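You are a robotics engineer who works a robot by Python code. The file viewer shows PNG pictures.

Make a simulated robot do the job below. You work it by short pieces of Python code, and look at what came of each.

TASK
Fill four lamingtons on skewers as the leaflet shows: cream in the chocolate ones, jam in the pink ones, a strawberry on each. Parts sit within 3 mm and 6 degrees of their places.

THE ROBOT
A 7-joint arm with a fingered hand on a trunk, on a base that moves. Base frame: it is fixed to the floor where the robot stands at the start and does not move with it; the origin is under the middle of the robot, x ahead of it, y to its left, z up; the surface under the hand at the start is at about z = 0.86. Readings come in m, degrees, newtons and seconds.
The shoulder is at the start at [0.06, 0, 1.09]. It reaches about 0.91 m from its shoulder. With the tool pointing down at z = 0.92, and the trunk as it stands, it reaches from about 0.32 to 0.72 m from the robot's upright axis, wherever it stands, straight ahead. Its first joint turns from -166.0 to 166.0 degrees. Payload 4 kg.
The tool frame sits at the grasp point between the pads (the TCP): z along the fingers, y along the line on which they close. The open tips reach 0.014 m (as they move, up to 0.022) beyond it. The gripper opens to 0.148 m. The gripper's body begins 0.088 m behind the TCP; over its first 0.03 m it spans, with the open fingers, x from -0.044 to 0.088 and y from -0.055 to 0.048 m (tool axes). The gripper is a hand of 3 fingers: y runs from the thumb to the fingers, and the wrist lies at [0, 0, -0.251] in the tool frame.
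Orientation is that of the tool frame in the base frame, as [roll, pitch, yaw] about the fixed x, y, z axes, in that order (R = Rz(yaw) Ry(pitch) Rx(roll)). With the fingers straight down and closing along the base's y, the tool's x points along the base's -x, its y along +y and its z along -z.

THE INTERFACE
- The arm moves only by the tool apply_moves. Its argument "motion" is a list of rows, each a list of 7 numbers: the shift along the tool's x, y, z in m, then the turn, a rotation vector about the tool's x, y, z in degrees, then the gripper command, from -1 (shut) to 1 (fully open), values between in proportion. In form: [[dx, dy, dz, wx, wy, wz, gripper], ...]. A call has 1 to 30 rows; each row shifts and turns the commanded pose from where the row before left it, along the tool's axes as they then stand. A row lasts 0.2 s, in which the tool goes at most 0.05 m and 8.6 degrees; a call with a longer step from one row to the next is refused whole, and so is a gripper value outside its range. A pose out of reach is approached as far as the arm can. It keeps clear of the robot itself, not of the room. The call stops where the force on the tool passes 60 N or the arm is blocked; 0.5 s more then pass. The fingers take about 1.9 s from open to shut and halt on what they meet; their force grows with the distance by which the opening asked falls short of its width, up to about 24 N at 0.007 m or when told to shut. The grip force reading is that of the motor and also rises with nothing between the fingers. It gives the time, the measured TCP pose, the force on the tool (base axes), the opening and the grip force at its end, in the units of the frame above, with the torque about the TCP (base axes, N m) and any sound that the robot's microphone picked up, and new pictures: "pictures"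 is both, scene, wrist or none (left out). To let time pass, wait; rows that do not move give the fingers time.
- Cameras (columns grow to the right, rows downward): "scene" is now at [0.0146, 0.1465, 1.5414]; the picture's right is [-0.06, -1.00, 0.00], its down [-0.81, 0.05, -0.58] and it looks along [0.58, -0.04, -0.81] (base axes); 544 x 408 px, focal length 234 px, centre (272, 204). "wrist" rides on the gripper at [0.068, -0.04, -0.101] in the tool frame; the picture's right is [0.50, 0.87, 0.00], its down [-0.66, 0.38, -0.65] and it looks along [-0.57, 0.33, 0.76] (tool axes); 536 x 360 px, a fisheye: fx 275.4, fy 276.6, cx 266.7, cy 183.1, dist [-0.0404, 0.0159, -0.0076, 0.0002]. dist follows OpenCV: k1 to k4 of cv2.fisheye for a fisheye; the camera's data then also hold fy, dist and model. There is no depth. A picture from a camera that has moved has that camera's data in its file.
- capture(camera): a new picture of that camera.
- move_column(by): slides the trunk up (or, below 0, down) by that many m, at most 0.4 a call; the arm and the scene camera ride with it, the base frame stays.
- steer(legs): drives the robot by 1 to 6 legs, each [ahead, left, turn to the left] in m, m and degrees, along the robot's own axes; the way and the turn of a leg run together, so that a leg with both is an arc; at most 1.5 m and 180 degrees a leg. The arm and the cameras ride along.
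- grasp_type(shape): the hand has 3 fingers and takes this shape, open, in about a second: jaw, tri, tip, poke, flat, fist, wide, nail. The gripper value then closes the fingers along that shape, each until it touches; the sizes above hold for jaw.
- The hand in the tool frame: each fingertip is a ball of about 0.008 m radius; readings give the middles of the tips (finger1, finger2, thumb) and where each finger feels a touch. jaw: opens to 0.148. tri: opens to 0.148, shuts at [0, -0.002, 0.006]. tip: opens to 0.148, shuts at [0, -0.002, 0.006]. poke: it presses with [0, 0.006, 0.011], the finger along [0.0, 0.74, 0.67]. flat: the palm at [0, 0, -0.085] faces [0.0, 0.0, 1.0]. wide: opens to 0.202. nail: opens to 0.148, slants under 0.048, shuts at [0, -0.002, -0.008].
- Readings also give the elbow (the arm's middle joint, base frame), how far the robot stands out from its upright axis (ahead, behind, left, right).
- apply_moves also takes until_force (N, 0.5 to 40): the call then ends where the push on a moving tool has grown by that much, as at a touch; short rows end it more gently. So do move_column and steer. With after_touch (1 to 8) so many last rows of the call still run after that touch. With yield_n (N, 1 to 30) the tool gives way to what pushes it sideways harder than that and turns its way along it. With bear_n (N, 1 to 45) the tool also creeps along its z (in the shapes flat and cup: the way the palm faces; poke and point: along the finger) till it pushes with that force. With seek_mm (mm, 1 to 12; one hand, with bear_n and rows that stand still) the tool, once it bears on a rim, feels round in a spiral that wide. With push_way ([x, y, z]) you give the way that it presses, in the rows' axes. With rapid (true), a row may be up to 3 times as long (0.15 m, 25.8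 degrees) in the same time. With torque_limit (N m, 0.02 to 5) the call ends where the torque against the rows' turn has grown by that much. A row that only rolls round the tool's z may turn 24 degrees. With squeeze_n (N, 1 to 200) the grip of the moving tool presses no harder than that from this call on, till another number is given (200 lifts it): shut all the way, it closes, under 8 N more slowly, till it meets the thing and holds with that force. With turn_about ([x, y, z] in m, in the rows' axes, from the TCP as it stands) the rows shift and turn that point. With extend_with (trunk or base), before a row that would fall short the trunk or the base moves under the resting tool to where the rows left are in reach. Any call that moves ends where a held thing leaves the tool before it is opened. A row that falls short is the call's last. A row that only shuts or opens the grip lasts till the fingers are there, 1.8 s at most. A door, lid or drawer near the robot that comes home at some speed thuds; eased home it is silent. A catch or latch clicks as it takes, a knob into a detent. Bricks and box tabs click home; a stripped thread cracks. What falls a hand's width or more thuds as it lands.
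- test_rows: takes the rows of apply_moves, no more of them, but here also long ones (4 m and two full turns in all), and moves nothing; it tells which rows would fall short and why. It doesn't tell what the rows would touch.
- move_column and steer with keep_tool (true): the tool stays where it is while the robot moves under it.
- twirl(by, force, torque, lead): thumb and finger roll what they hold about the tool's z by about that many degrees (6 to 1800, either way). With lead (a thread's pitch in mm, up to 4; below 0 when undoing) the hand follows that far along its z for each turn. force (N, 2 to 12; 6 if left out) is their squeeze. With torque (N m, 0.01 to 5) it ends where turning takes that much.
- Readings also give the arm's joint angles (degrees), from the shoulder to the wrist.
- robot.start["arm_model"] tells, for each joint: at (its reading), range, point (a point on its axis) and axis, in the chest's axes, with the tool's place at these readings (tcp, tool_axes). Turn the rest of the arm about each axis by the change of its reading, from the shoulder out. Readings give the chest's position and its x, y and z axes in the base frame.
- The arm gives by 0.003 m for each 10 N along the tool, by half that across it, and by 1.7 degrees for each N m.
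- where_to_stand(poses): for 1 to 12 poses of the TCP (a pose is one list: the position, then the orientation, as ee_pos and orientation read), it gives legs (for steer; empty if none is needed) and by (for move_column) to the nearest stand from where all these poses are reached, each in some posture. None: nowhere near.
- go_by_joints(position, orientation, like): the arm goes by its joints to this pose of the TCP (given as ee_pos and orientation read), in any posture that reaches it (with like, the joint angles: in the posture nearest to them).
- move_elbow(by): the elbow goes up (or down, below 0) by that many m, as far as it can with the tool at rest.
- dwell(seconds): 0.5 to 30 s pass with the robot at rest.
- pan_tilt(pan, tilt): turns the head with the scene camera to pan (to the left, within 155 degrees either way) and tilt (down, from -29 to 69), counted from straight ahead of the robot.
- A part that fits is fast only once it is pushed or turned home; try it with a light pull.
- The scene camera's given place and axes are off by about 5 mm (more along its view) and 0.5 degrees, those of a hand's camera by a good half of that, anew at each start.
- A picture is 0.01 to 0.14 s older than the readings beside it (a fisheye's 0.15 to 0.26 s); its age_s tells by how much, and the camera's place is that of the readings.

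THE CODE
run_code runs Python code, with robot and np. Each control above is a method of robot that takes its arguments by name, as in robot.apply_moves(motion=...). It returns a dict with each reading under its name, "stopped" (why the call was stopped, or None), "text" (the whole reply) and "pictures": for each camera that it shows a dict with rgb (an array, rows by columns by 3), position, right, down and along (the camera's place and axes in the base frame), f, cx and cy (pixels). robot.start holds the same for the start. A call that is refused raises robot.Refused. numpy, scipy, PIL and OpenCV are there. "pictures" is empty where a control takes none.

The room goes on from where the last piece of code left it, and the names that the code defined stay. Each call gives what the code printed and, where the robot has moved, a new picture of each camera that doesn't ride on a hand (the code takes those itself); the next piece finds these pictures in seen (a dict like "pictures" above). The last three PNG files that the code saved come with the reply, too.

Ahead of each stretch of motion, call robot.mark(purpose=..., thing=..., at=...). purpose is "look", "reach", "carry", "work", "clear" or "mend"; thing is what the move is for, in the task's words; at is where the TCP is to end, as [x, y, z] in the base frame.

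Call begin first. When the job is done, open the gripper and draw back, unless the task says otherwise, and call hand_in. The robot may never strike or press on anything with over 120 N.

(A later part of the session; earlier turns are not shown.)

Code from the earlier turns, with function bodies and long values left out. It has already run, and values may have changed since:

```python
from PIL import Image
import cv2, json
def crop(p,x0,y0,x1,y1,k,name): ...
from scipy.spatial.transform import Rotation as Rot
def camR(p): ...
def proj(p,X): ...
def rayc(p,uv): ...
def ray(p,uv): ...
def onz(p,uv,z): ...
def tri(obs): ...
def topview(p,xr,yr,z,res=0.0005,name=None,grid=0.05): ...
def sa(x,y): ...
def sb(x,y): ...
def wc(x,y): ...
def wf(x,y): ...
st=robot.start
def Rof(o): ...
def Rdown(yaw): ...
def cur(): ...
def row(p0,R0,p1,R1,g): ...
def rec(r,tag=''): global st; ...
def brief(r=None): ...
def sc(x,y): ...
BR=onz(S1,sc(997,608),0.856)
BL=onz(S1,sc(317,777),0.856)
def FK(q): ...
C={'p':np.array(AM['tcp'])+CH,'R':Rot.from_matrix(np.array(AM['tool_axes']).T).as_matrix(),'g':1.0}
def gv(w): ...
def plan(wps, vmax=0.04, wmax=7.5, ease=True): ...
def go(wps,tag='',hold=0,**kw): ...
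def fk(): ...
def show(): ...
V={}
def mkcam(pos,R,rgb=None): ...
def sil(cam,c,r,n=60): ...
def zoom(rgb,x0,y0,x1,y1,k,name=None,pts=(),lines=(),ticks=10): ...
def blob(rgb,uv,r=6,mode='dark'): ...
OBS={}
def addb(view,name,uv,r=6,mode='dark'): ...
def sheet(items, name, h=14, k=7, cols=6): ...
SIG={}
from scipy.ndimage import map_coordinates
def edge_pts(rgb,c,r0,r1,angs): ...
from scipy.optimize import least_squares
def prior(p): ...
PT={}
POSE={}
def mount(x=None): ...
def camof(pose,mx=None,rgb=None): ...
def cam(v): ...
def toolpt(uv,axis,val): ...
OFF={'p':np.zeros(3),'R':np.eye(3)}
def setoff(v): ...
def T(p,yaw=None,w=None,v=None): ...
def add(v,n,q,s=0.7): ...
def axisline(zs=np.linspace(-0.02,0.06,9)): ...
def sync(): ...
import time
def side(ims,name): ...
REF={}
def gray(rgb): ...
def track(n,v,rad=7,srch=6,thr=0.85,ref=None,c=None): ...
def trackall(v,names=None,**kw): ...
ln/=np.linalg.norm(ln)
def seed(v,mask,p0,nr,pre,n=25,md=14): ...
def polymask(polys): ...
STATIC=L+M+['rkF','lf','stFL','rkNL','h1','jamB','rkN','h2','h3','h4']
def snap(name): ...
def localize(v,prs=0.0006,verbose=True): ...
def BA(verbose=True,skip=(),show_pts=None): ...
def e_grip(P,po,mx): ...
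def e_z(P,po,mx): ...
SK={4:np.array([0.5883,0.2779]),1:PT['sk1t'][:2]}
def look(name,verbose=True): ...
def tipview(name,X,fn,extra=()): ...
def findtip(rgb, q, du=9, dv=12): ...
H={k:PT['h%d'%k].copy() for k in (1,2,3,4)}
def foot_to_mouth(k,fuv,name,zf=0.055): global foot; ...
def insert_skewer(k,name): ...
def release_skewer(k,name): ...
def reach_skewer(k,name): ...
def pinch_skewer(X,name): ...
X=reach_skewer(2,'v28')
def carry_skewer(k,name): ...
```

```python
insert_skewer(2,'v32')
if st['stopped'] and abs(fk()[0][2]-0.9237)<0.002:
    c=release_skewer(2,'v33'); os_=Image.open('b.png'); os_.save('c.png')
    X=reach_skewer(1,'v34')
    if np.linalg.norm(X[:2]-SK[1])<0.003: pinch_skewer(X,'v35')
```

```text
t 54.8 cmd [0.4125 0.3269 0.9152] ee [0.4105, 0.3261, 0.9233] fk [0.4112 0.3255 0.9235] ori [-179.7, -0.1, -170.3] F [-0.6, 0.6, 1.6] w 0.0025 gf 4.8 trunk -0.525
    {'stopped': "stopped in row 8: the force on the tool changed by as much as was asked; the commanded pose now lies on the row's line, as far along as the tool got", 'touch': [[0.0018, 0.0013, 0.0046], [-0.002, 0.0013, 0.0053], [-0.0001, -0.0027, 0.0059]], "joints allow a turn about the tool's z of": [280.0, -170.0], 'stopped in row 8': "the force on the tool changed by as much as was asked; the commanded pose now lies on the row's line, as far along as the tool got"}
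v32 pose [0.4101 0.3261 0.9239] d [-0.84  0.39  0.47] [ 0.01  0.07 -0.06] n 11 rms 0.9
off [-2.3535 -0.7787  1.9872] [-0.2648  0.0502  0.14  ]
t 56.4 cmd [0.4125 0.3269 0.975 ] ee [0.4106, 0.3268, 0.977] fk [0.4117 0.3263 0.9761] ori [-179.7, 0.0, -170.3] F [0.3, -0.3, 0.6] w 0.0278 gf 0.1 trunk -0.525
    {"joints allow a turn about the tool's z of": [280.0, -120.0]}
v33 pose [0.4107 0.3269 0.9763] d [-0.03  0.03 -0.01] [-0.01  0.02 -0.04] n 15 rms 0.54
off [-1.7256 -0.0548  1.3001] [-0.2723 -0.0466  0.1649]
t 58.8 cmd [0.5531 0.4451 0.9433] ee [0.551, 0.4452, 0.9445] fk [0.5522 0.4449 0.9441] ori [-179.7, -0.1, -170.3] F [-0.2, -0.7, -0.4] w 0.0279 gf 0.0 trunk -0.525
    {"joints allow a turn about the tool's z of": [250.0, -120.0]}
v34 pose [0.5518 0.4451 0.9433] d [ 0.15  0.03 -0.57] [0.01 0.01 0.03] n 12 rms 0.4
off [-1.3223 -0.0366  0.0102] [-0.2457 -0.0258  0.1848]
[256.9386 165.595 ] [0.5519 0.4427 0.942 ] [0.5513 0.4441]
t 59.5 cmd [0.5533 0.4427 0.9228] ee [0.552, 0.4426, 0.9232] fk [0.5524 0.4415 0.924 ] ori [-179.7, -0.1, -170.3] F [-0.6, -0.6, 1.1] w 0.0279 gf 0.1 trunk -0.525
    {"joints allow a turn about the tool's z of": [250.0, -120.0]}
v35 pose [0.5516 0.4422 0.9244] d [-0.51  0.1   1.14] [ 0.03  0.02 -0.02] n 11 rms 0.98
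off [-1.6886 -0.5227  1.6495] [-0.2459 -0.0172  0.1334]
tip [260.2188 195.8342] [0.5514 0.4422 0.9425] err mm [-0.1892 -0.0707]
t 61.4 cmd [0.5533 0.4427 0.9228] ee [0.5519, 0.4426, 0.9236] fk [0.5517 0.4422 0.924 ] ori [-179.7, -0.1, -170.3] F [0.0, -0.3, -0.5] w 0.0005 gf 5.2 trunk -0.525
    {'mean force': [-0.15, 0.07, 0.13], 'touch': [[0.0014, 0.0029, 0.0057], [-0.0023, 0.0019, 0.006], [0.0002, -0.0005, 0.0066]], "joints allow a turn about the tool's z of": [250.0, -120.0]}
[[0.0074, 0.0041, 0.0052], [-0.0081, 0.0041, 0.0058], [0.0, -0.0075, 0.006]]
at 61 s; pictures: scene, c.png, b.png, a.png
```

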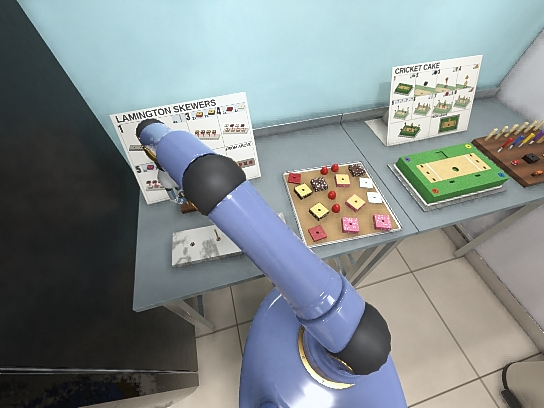

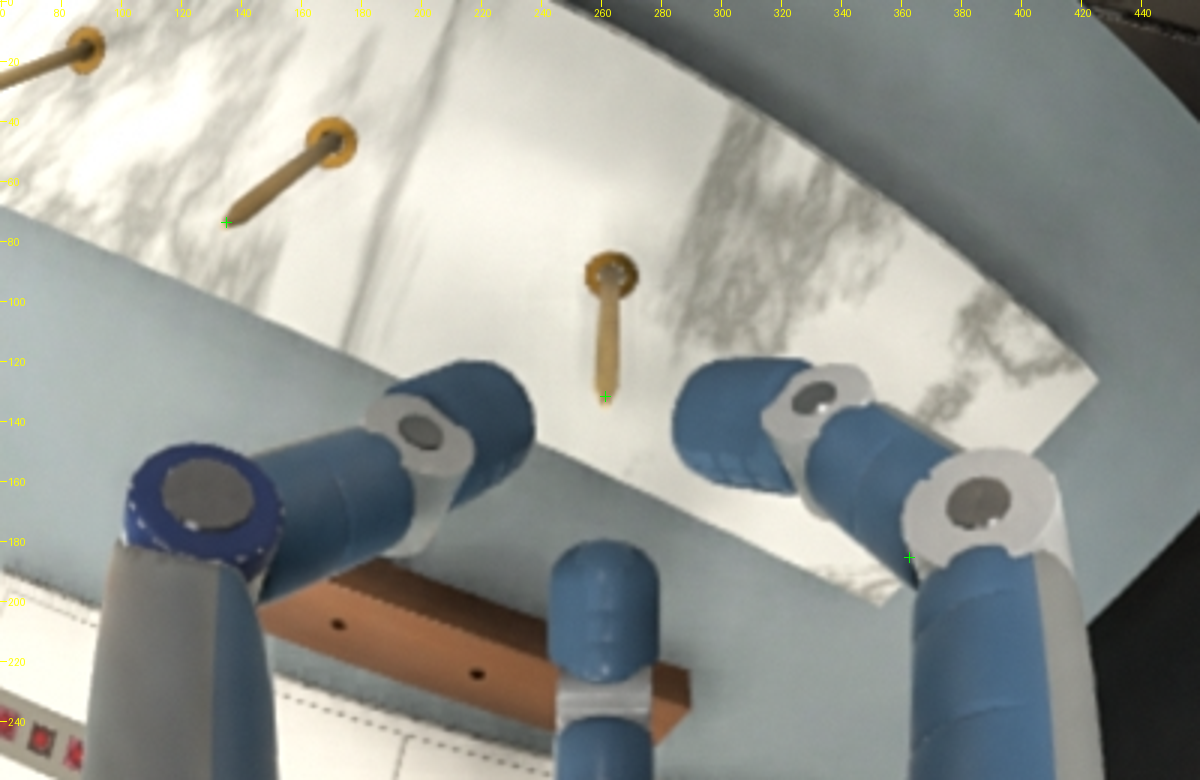

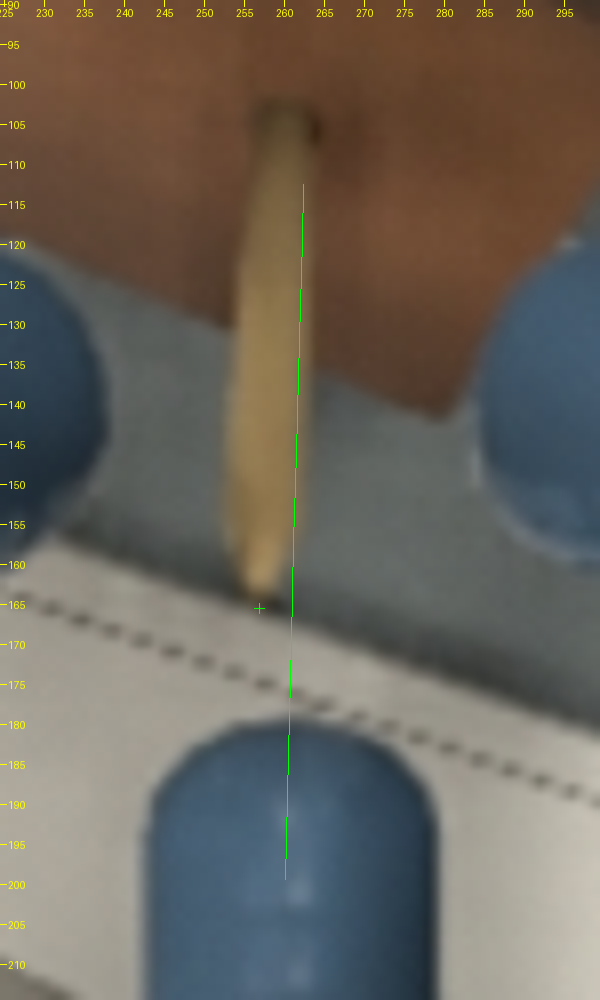

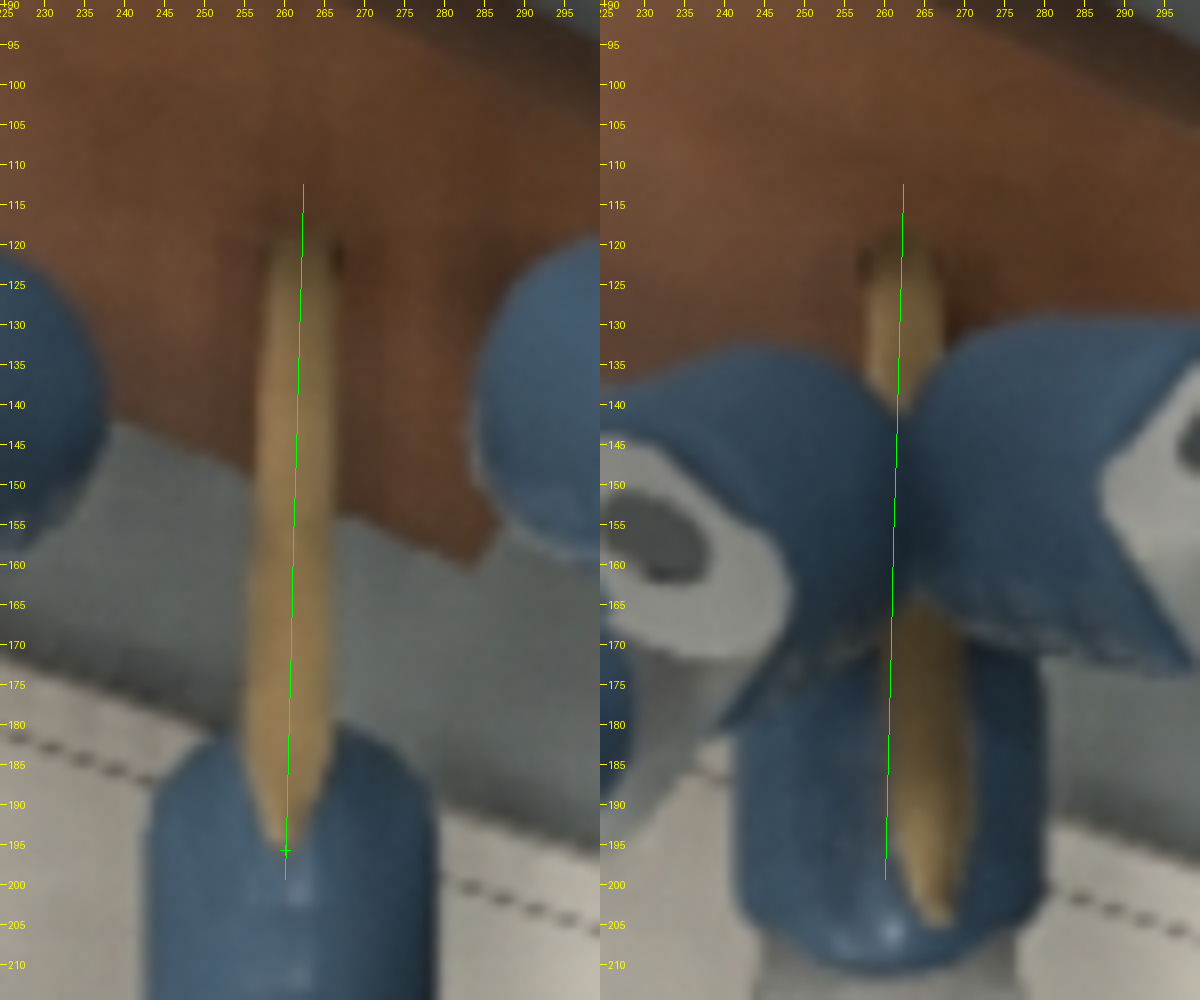

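```python
time.sleep(1.0); p=snap('v35h')
side([zoom(V[v]['rgb'],225,90,300,215,8,lines=[axisline()],ticks=5) for v in ('v35g','v35h')],'a.png')
print(findtip(V['v35g']['rgb'],(266,203),dv=6),findtip(p['rgb'],(266,203),dv=6))
```

```text
[266.1042 204.8803] [266.0991 204.861 ]
at 61 s; pictures: a.png
```

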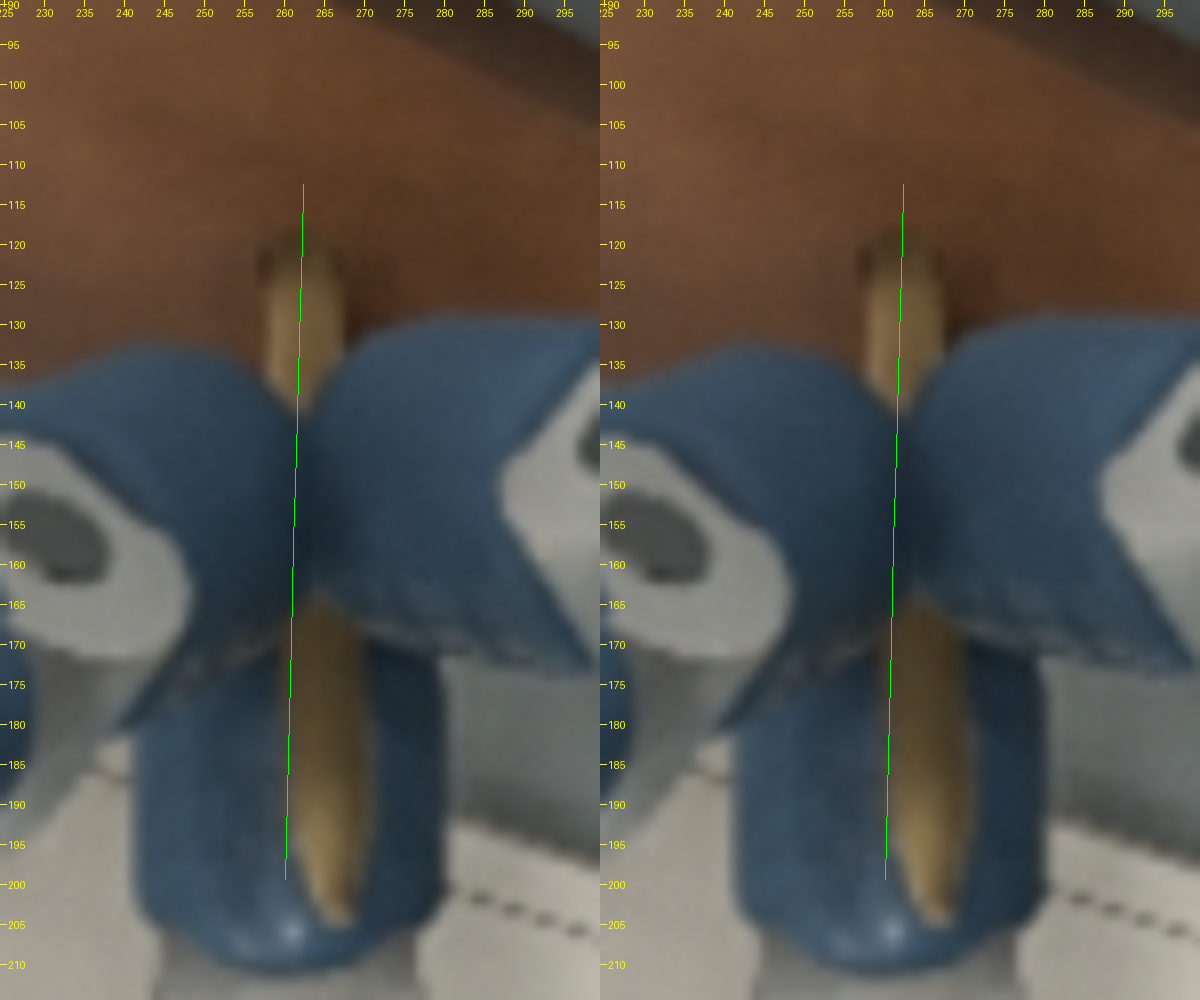

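```python
def carry_skewer(k,name,sh=(0,0,0)):
    robot.mark(purpose='carry',thing='skewer',at=[H[k][0],H[k][1],0.9235])
    p0=C['p']+sh; OFF['p']=np.array([-0.0017,-0.001,0.0015]); d=np.append(H[k][:2]-p0[:2],0); d/=np.linalg.norm(d); h=np.array([H[k][0],H[k][1],0])
    r=go([(p0+[0,0,0.002],None,None),(p0+[0,0,0.010],None,None,0.008),(p0+[0,0,0.036],None,None,0.014),(p0+0.012*d+[0,0,0.044],None,None),T(h-0.015*d+[0,0,0.966],None,None,0.035),T(h+[0,0,0.958],None,None,0.017),T(h+[0,0,0.951],None,None,0.011)],hold=1)
    if r['stopped']: sync()
    c=look(name); zoom(V[name]['rgb'],230,85,295,210,8,'a.png',pts=[proj(c,H[k])],lines=[axisline()],ticks=5)
carry_skewer(1,'v36',np.array([-0.0003,-0.0022,0]))
```

```text
t 64.1 cmd [0.3982 0.4055 0.9495] ee [0.3959, 0.4046, 0.9509] fk [0.3961 0.4033 0.9513] ori [-179.7, -0.1, -170.3] F [-0.3, -1.2, -0.7] w 0.001 gf 4.9 trunk -0.525
    {'touch': [[0.0019, 0.0032, 0.0056], [-0.003, 0.0022, 0.007], [0.0005, 0.0004, 0.0057]], "joints allow a turn about the tool's z of": [270.0, -170.0]}
v36 pose [0.3955 0.4031 0.9511] d [ 0.14 -0.61 -0.44] [ 0.02  0.01 -0.03] n 15 rms 1.37
off [-2.6648 -2.3127  1.629 ] [-0.2623 -0.0797  0.1922]
at 64 s; pictures: scene, a.png
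```

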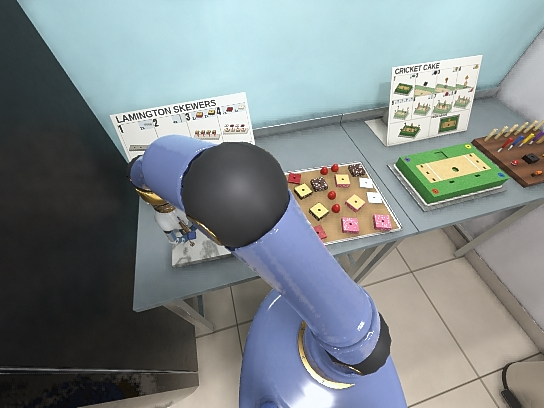

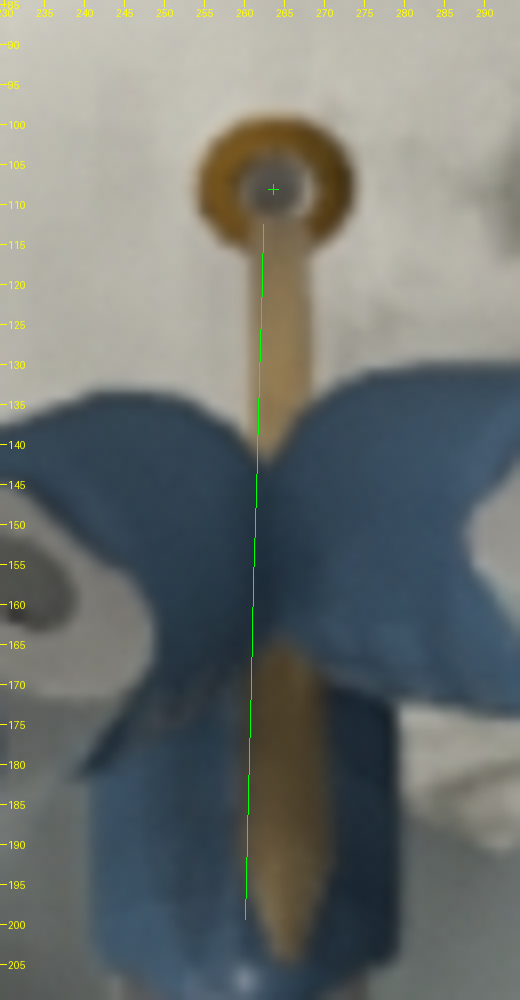

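```python
foot_to_mouth(1,(264.5,114.2),'v37',0.056)
```

```text
foot [0.0014 0.0007 0.056 ]
t 64.9 cmd [0.4007 0.4063 0.9374] ee [0.3993, 0.4049, 0.9387] fk [0.3991 0.4047 0.9385] ori [-179.7, -0.1, -170.3] F [-0.4, -0.2, 0.6] w 0.0011 gf 5.0 trunk -0.525
    {'touch': [[0.002, 0.0037, 0.006], [-0.0037, 0.0026, 0.0051], [-0.0004, -0.0009, 0.006]], "joints allow a turn about the tool's z of": [270.0, -170.0]}
v37 pose [0.3985 0.4044 0.9396] d [-0.74 -0.37  1.09] [-0.01 -0.06 -0.04] n 11 rms 0.52
off [-2.189  -1.8408  2.1847] [-0.3035 -0.0671  0.1875]
foot world [0.397  0.4046 0.8836] [0.3965 0.4045 0.8808]
at 65 s; pictures: scene, a.png
```

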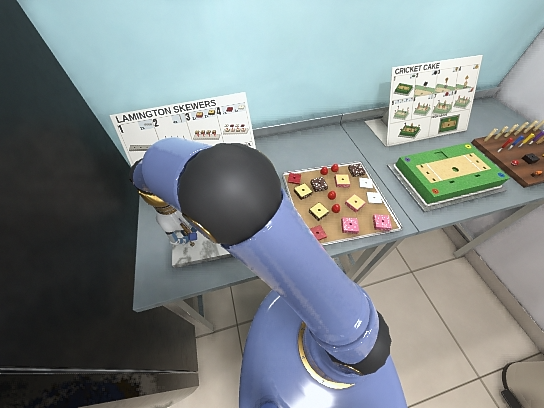

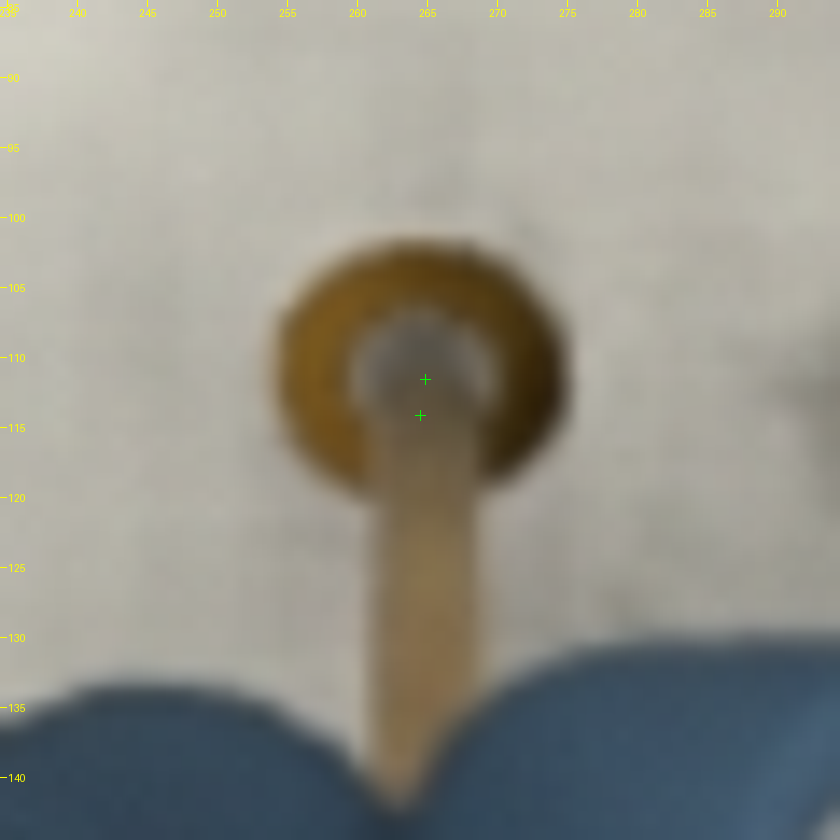

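```python
def insert_skewer(k,name,sh=(0,0,0)):
    robot.mark(purpose='work',thing='skewer',at=[H[k][0],H[k][1],0.923])
    g=np.mean([t for t in st['touch'] if t is not None],0)*[0.9,0.9,0]; end=np.array([H[k][0],H[k][1],0])-Rdown(9.5)@g
    p0=C['p']+sh; e1=T(end+[0,0,0.926])[0]
    r=go([(p0+[0,0,-0.001],None,None),(p0+[0,0,-0.007],None,None,0.003),(e1,None,None,0.003),(e1+[0,0,-0.009],None,None,0.002)],until_force=3)
    if r['stopped']: C['p'][2]=fk()[0][2]-0.0025
    c=look(name); zoom(V[name]['rgb'],230,85,295,215,8,'a.png',pts=[proj(c,H[k]),proj(c,[H[k][0],H[k][1],0.9455])],lines=[axisline()],ticks=5)
insert_skewer(1,'v38',np.array([-0.0006,-0.0003,0]))
if st['stopped'] and abs(fk()[0][2]-0.9242)<0.002:
    c=release_skewer(1,'v39'); crop(V['v39'],0,0,536,360,2,'b.png')
    topview(seen['scene'],(0.35,0.75),(-0.3,0.12),0.875,0.0004,'c.png')
```

```text
t 67.2 cmd [0.3983 0.4046 0.9148] ee [0.3954, 0.4029, 0.9239] fk [0.3972 0.4033 0.9243] ori [-179.7, -0.1, -170.3] F [-0.3, -0.8, 1.9] w 0.0011 gf 4.4 trunk -0.525
    {'stopped': "stopped in row 9: the force on the tool changed by as much as was asked; the commanded pose now lies on the row's line, as far along as the tool got", 'touch': [[0.0015, 0.0029, 0.0041], [-0.0018, 0.003, 0.0054], [0.0, -0.0002, 0.0065]], "joints allow a turn about the tool's z of": [270.0, -170.0], 'stopped in row 9': "the force on the tool changed by as much as was asked; the commanded pose now lies on the row's line, as far along as the tool got"}
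v38 pose [0.3958 0.4032 0.9241] d [-0.26 -0.17 -0.06] [-0.01 -0.01 -0.  ] n 11 rms 0.6
off [-2.5272 -1.3572  2.2615] [-0.246  -0.0979  0.1953]
t 68.9 cmd [0.3983 0.4046 0.975 ] ee [0.3961, 0.4041, 0.9751] fk [0.3968 0.4037 0.9758] ori [-179.7, -0.1, -170.3] F [0.8, 0.1, 0.2] w 0.0285 gf 0.1 trunk -0.525
    {"joints allow a turn about the tool's z of": [270.0, -170.0]}
v39 pose [0.3952 0.4038 0.9755] d [-0.82  0.14  0.23] [-0.   -0.03 -0.01] n 16 rms 1.14
off [-3.0751 -0.7943  0.5097] [-0.2168 -0.1003  0.1534]
at 69 s; pictures: scene, a.png, b.png, c.png
```

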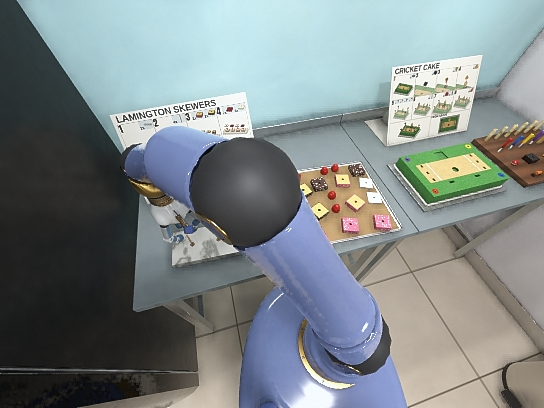

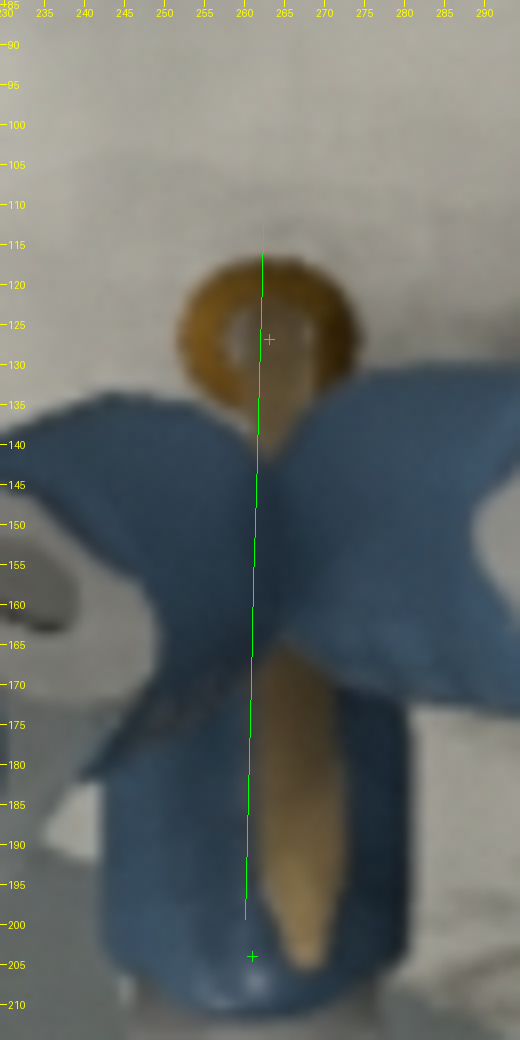

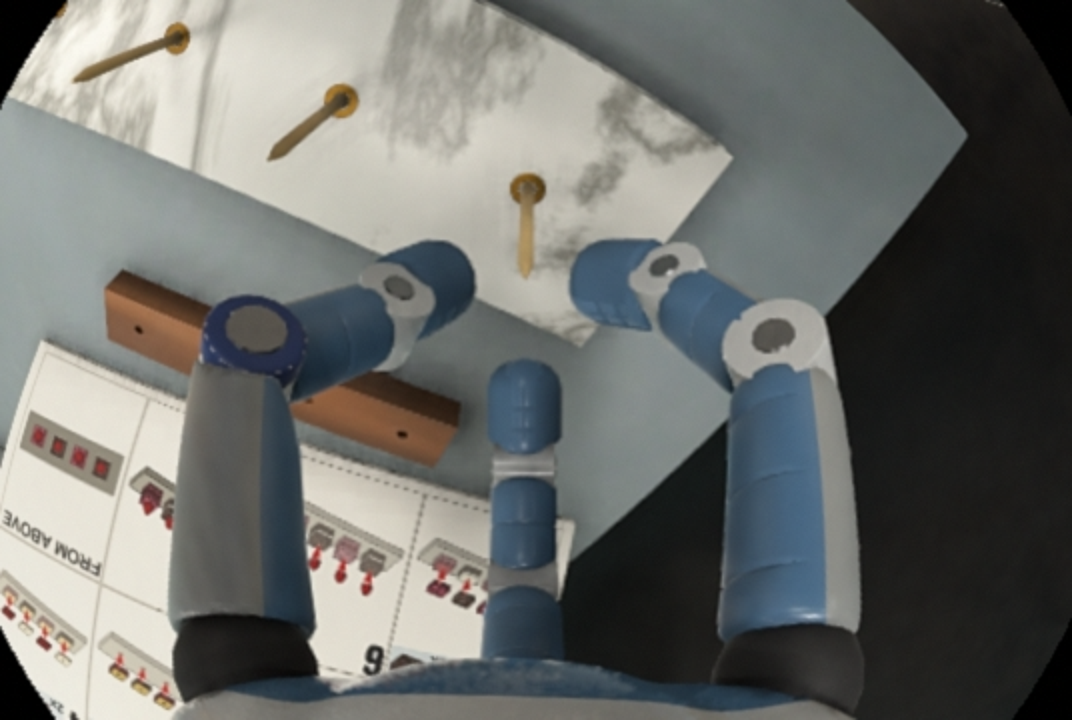

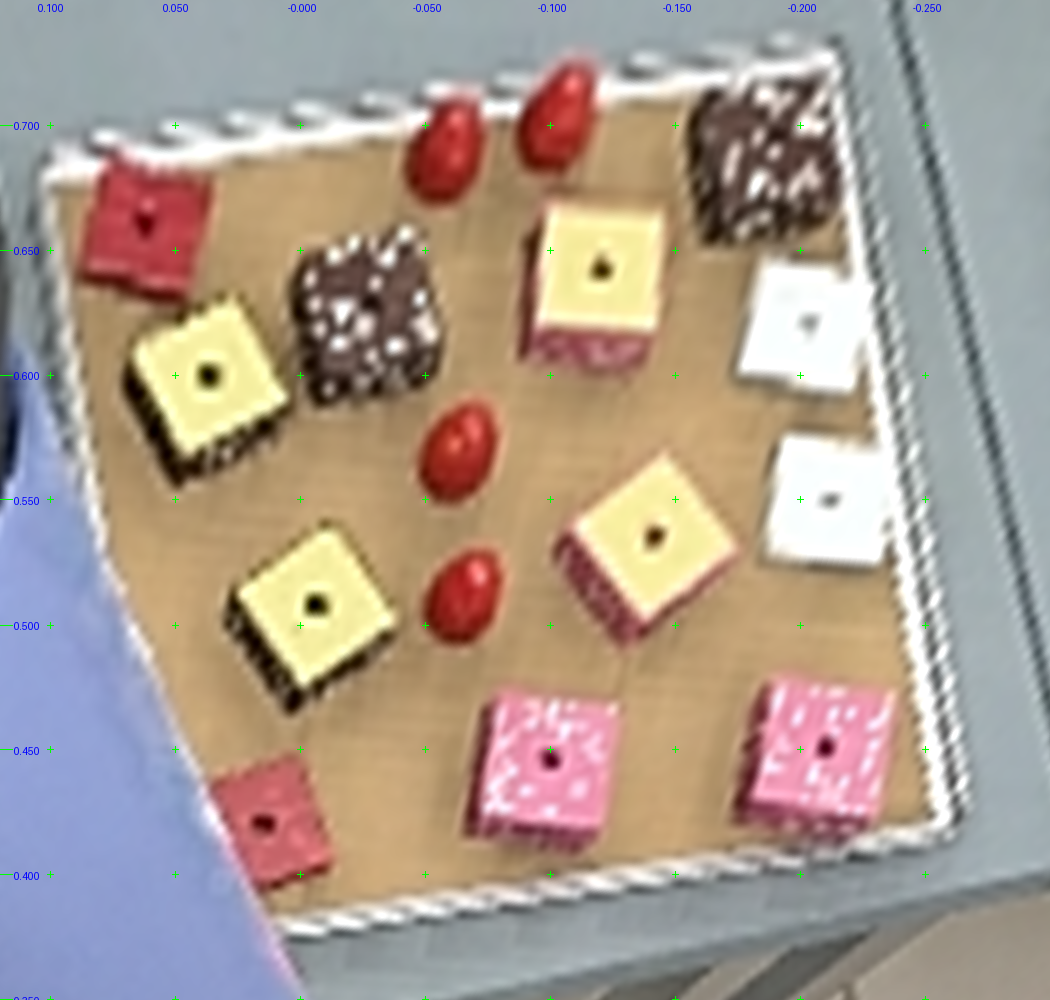

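```python
def planeview(c,o,ex,ey,W_,H_,res):
    X,Y=np.meshgrid(np.arange(0,W_,res),np.arange(0,H_,res)); uv=proj(c,o+X[...,None]*ex+Y[...,None]*ey).astype(np.float32)
    return Image.fromarray(cv2.remap(c['rgb'],uv[...,0],uv[...,1],cv2.INTER_CUBIC))
ex=(BR-BL)/np.linalg.norm(BR-BL); up=np.cross(ln,ex); up*=np.sign(up[2]); o=PT['lf']-0.43*ex+0.2*up
a=planeview(cam('v39'),o,ex,-up,0.44,0.205,0.0004); b=planeview(cam('v34'),o,ex,-up,0.44,0.205,0.0004)
im=Image.new('RGB',(a.width,a.height*2)); im.paste(a,(0,0)); im.paste(b,(0,a.height)); im.save('a.png')
for v,n,q,r_ in [('v13','cbA',wc(86,117),7),('v13','cbB',wc(115,311),6),('v20','cbA',wc(113,107),7),('v20','cbB',wc(137,292),6)]:
    print(addb(v,n,q,r_,'red')); SIG[(v,n)]=0.4
for v,n,q,r_ in [('v33','h4',(88.5,16),9),]: pass
# drop outliers, refit
def prune(th=1.5):
    bad=[k for k in OBS if k[1] in PT and k[0] in POSE and np.abs(proj(cam(k[0]),PT[k[1]])-OBS[k]).max()>th and k[1][0] in 'LMrlsh' and REF.get(k[1])!=k[0] and k[1] not in('sk4b','sk4u','sk4t','sk1t')]
    for k in bad: del OBS[k]
    print('pruned',bad)
prune(2.0)
for n in ['M1','M2','M3','h1','h2','h3','h4']:
    if n in STATIC: STATIC.remove(n)
for k in [k for k in OBS if k[1] in('M1','M2','M3')]: del OBS[k]
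t0=time.time(); BA(verbose=False,show_pts=['h1','h2','h3','h4','cbA','cbB','pbA','pbB','jamB','lf','rkN','stF']); print(time.time()-t0)
```

```text
[42.3838 57.9186]
[ 57.1778 154.7498]
[55.9925 53.3529]
[ 67.6687 146.023 ]
pruned [('v28', 'L17'), ('v28', 'rkNL'), ('v29', 'L17'), ('v32', 'M1'), ('v33', 'L17'), ('v35', 'rkNL'), ('v36', 'rkN'), ('v38', 'M5'), ('v39', 'rkN')]
mount mm [ 3.    1.01 -0.97] deg [-0.46  0.2  -0.33] sd [0.56 0.32 1.22] [0.07 0.06 0.05] finger [10.17  2.48  0.22] cost 200.3 968
cbA [ 0.5052 -0.0071  0.8815] [0.7 0.5 1.5]
cbB [0.5956 0.0362 0.8815] [0.9 0.5 1.5]
h1 [0.3968 0.4047 0.8804] [0.5 0.6 1.3]
h2 [0.4104 0.326  0.8804] [0.6 0.9 1.4]
h3 [0.4239 0.2472 0.8808] [0.6 0.5 1.3]
h4 [0.4376 0.1686 0.8805] [0.6 0.4 1.3]
jamB [0.6647 0.0598 0.8708] [0.7 0.5 1.4]
lf [0.6834 0.1872 0.8648] [0.7 0.5 1.3]
pbA [ 0.5324 -0.1403  0.8841] [2.9 1.3 5. ]
pbB [ 0.6399 -0.119   0.8814] [1.5 0.8 2. ]
rkN [0.5734 0.248  0.8641] [0.5 0.4 1.3]
stF [0.5021 0.1195 0.8807] [0.9 0.8 1.4]
extra [array([0.4, 1. ]), array([ 0.3, -0. ,  0.2, -0.2, -0. ,  0.5,  0.3, -0.5, -0.1]), array([-0.2])]
2.110222339630127
at 69 s; pictures: a.png
```

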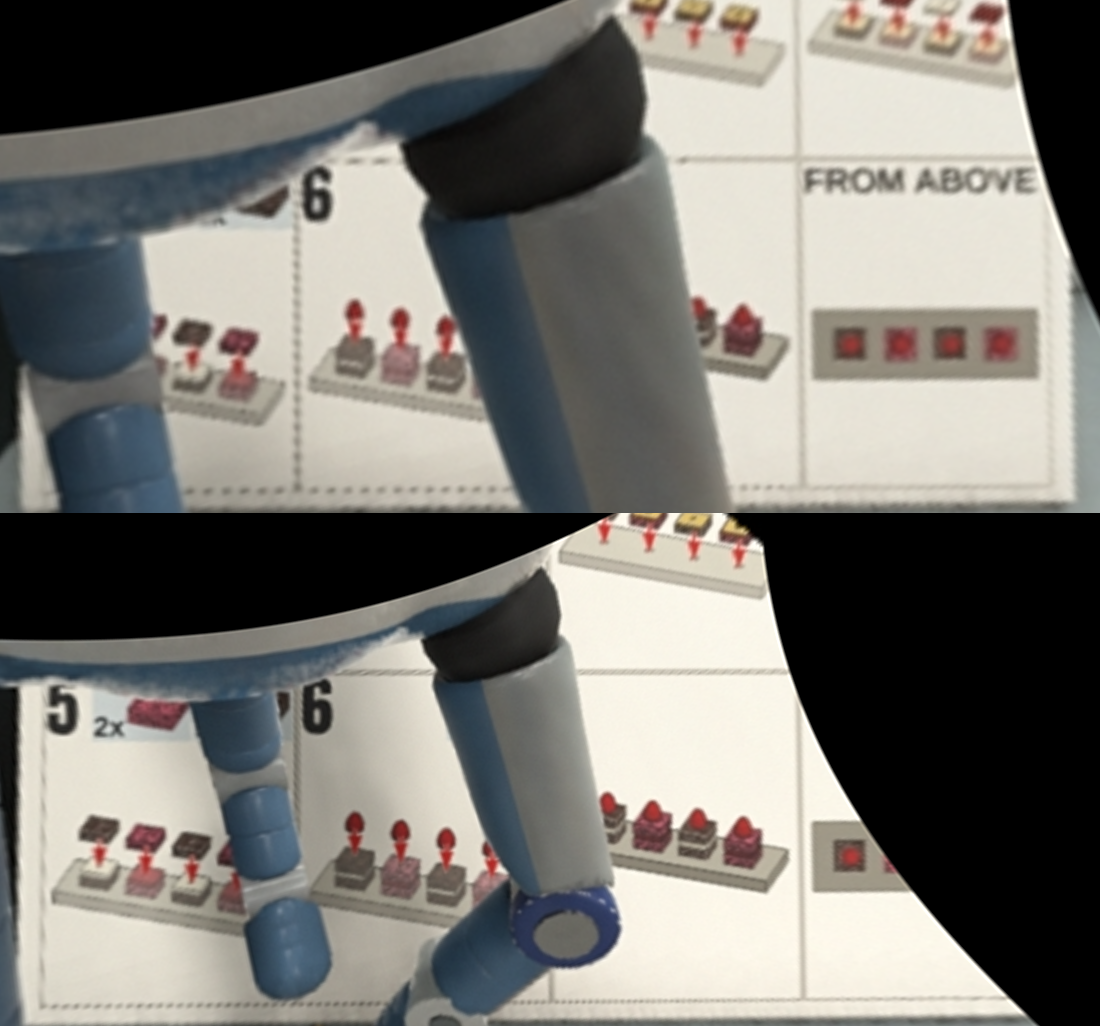

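```python
H={k:PT['h%d'%k].copy() for k in (1,2,3,4)}; ZS=0.8806
YS=np.degrees(np.arctan2(H[4][0]-H[1][0],H[1][1]-H[4][1])); print('stand yaw',YS)
ZT=0.8645
def Rz(a): return Rot.from_euler('z',a,degrees=True).as_matrix()
def box_edges(c,R,s,h):
    # c: centre of top face; R: axes (z up); returns list of (A,B,n1,n2)
    E=[]; z=R[:,2]
    for k in range(4):
        n=R@Rz(90*k)@[1,0,0]; t=np.cross(z,n); n2=t
        E.append((c+s/2*(n-t),c+s/2*(n+t),n,z)); E.append((c+s/2*(n-t)-h*z,c+s/2*(n+t)-h*z,n,-z)); E.append((c+s/2*(n+t),c+s/2*(n+t)-h*z,n,n2))
    return E
def vis_samples(cm,c,R,s,h,n=9):
    A=[];D=[];ID=[]
    for i,(a,b,n1,n2) in enumerate(box_edges(c,R,s,h)):
        w=cm['position']-(a+b)/2; w/=np.linalg.norm(w)
        if max(w@n1,w@n2)<0.03: continue
        ts=np.linspace(0.1,0.9,n) if i%3<2 else (np.array([0.3,0.5,0.7]) if h>0.01 else [])
        for t in ts: ID.append((i,t))
    return ID
def sample_pts(ID,c,R,s,h):
    E=box_edges(c,R,s,h); return np.array([E[i][0]+t*(E[i][1]-E[i][0]) for i,t in ID]),np.array([E[i][1]-E[i][0] for i,t in ID])
def fingermask(rgb):
    A=rgb.astype(int); return cv2.dilate(((A[...,2]-A[...,0]>28)&(A[...,2]-A[...,1]>12)).astype(np.uint8),np.ones((5,5),np.uint8))>0
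def edge_obs(cm,ID,Pp,Dd,srch):
    img=cv2.GaussianBlur(cm['rgb'].astype(np.float32),(0,0),0.5); fm=fingermask(cm['rgb']); q=proj(cm,Pp); tt=proj(cm,Pp+Dd*0.01)-q; tt/=np.linalg.norm(tt,axis=1,keepdims=True); nn=np.stack([-tt[:,1],tt[:,0]],1)
    ss=np.arange(-srch-1,srch+1.01,0.25); out=[]
    for j in range(len(q)):
        if not(4<q[j,0]<531 and 4<q[j,1]<355) or np.hypot(q[j,0]-266.7,q[j,1]-183.1)>284 or fm[int(q[j,1]),int(q[j,0])]: continue
        g=q[j]+ss[:,None,None]*nn[j]+np.arange(-2,2.1,1)[None,:,None]*tt[j]
        f=np.stack([map_coordinates(img[...,k],[g[...,1],g[...,0]],order=1,mode='nearest') for k in range(3)],-1); f=np.median(f,1)
        gs=np.linalg.norm(f[8:]-f[:-8],axis=1); i=np.argmax(gs*np.exp(-0.5*(ss[4:-4]/(srch*0.9))**2))
        if gs[i]<18 or i in(0,len(gs)-1): continue
        lo,hi=max(0,i-4),min(len(gs),i+5); w=np.clip(gs[lo:hi]-0.7*gs[i],0,None); out.append((j,q[j]+nn[j]*(ss[4:-4][lo:hi]*w).sum()/w.sum(),nn[j]))
    return out
def fitbox(cams,b,sig,srchs=(5,3,2,1.5),edges=None):
    # b=[x,y,ztop,yaw,side,h,tiltx,tilty]; sig: prior sigmas
    b0=np.array(list(b)+[0,0][:8-len(b)],float); x=b0.copy(); sig=np.array(list(sig)+[1e-3,1e-3][:8-len(sig)],float)
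    Rb=lambda x: Rot.from_rotvec([x[6],x[7],0],degrees=True).as_matrix()@Rz(x[3])
    for sr in srchs:
        O=[]
        for cm in cams:
            ID=vis_samples(cm,x[:3],Rb(x),x[4],x[5]); ID=[a for a in ID if edges is None or a[0]%3 in edges]; Pp,Dd=sample_pts(ID,x[:3],Rb(x),x[4],x[5]); ob=edge_obs(cm,ID,Pp,Dd,sr)
            if ob: O.append((cm,[ID[o[0]] for o in ob],np.array([o[1] for o in ob]),np.array([o[2] for o in ob])))
        def f(x): return np.concatenate([(x-b0)/sig]+[((proj(cm,sample_pts(ID,x[:3],Rb(x),x[4],x[5])[0])-Q)*N).sum(1)/0.5 for cm,ID,Q,N in O])
        s=least_squares(f,x,x_scale=np.array([1e-3,1e-3,1e-3,1,1e-3,1e-3,1,1]),loss='cauchy',f_scale=1.5); x=s.x
    return x,len(s.fun)-8,np.median(np.abs(s.fun[8:]))*0.5 if len(s.fun)>8 else None
def boxlines(cm,x):
    R=Rot.from_rotvec([x[6],x[7],0],degrees=True).as_matrix()@Rz(x[3]) if len(x)>6 else Rz(x[3]); L=[]
    for a,b,n1,n2 in box_edges(np.array(x[:3]),R,x[4],x[5]):
        w=cm['position']-(a+b)/2
        if max(w@n1,w@n2)>0: L.append(proj(cm,a+np.linspace(0,1,6)[:,None]*(b-a)))
    return L
B={'cbA':[0.5052,-0.0071,0.8815,37],'cbB':[0.5956,0.0362,0.8815,29],'pbA':[0.534,-0.141,0.8815,37],'pbB':[0.640,-0.119,0.8815,-2],'ctA':[0.626,-0.028,0.8815,10],'ctB':[0.682,-0.186,0.8815,8],
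'ptA':[0.446,-0.099,0.8815,-5],'ptB':[0.451,-0.208,0.8815,-7],'jamA':[0.425,0.012,0.871,16],'jamB':[0.6647,0.0598,0.871,-15],'whA':[0.554,-0.213,0.871,-4],'whB':[0.625,-0.205,0.871,-8]}
for n in ['ptA','ptB','jamA','pbA']: B[n][:2]=onz(cam('v0'),OBS[('v0',n)],B[n][2])[:2]
B['whA'][:2]=onz(cam('v1'),OBS[('v1','whA')],0.871)[:2]
cams=[cam(v) for v in ['v0','v1','v2','v13','v20']]
for n in B:
    thin=B[n][2]<0.875
    x,nn,e=fitbox(cams,list(B[n][:4])+[0.046 if thin else 0.048,0.006 if thin else 0.018],[0.002,0.002,0.001,4,0.002,0.002],srchs=(3,2,1.5)); B[n]=x; print(n,x[:6],nn,e)
for v,fn in [('v0','a.png'),('v2','b.png')]:
    c=cam(v); zoom(c['rgb'],*((70,0,350,240) if v=='v0' else (0,0,220,170)),4 if v=='v0' else 5,fn,lines=sum([boxlines(c,x) for x in B.values()],[]),ticks=0)
```

```text
stand yaw 9.812019314202702
cbA [ 0.5053 -0.0072  0.8811 35.658   0.0458  0.0212] 269 0.2855327214601145
cbB [ 0.5952  0.0363  0.8818 27.5523  0.0463  0.0206] 275 0.22231006954664095
pbA [ 0.5324 -0.1401  0.8835 38.3363  0.0477  0.0186] 131 0.16543241293915437
pbB [ 0.6399 -0.119   0.8812 -4.9132  0.0486  0.0207] 174 0.19336496050490334
ctA [ 0.6254 -0.0281  0.8825 14.1964  0.0487  0.0197] 286 0.3518463888187559
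ctB [ 0.6883 -0.187   0.8837  6.7958  0.0466  0.0208] 85 0.6045677018822154
ptA [ 0.4442 -0.1     0.8829 -7.5567  0.0488  0.0002] 90 0.10197779272238874
ptB [ 0.4508 -0.2096  0.8814 -8.8218  0.0488  0.0123] 86 0.41318270586869643
jamA [ 0.4235  0.0121  0.8712 18.7451  0.0458  0.0003] 111 0.13094340468949997
jamB [  0.6646   0.0597   0.8708 -14.4961   0.0462   0.0076] 214 0.24583552625838911
whA [ 0.5561 -0.2172  0.871  -6.0278  0.047   0.0003] 60 0.16344769036982149
whB [  0.6252  -0.2077   0.8714 -13.4786   0.0494   0.0007] 46 0.35612955774995175
at 69 s; pictures: a.png, b.png
```

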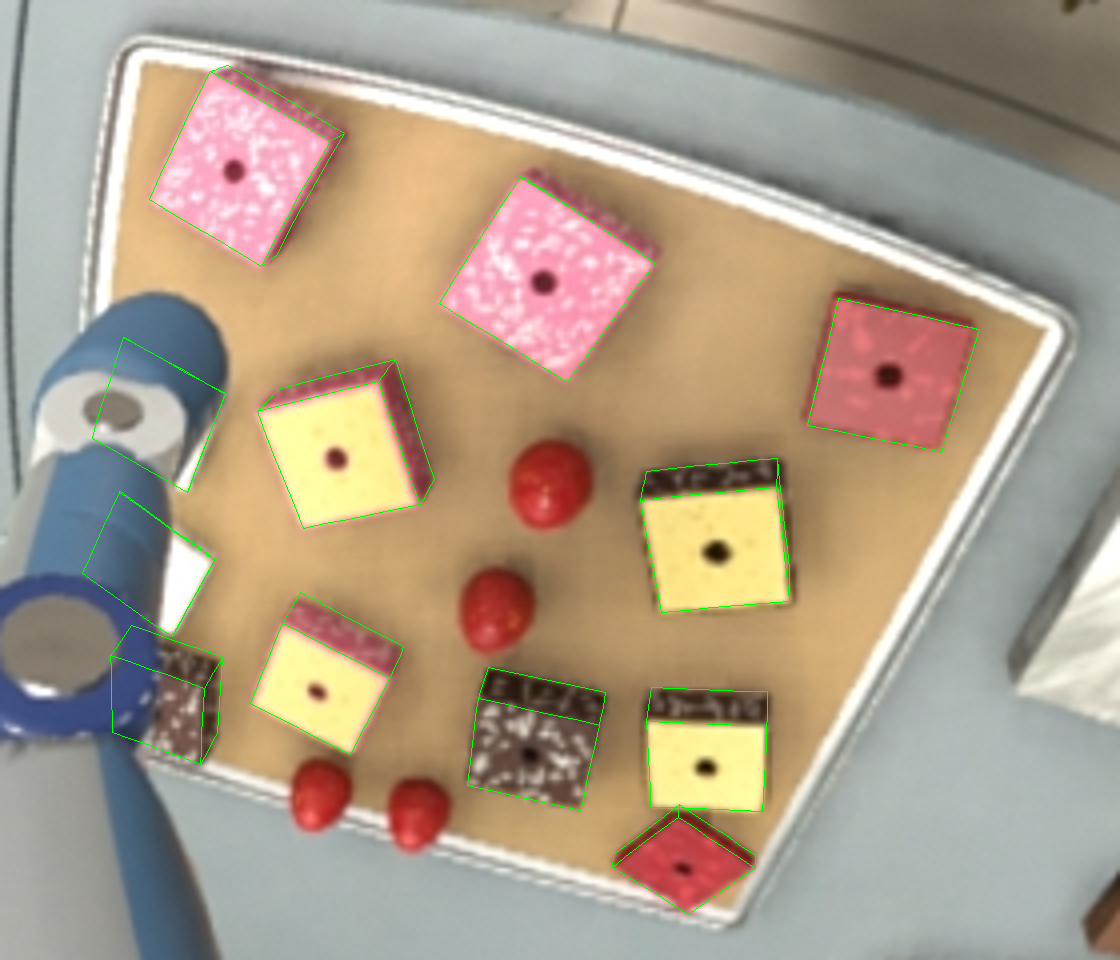

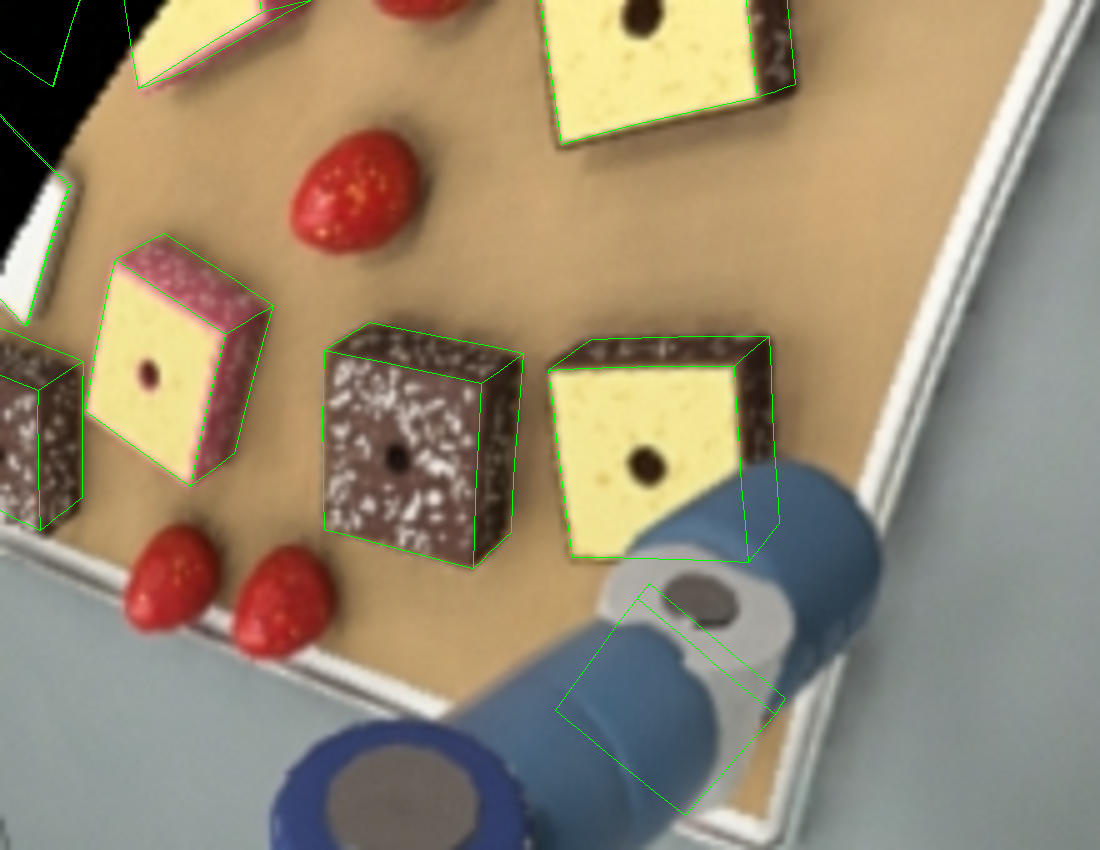

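```python
def z4(x,y): return (70+x/4-.5,y/4-.5)
def z5(x,y): return (x/5-.5,y/5-.5)
print(tri([(cam('v0'),z4(545,497)),(cam('v1'),(60+418/3-.5,50+92/3-.5))]))
side([zoom(V['v3']['rgb'],0,20,90,110,7),zoom(V['v13']['rgb'],40,160,130,250,7)],'a.png')
topview(cam('v0'),(0.36,0.74),(-0.28,0.11),0.868,0.0004,'b.png')
topview(cam('v1'),(0.36,0.74),(-0.28,0.11),0.868,0.0004,'c.png')
```

```text
(array([ 0.5065, -0.0677,  0.8925]), [array([ 1.126 , -0.2186]), array([-1.2209,  0.2289])])
at 69 s; pictures: a.png, b.png, c.png
```

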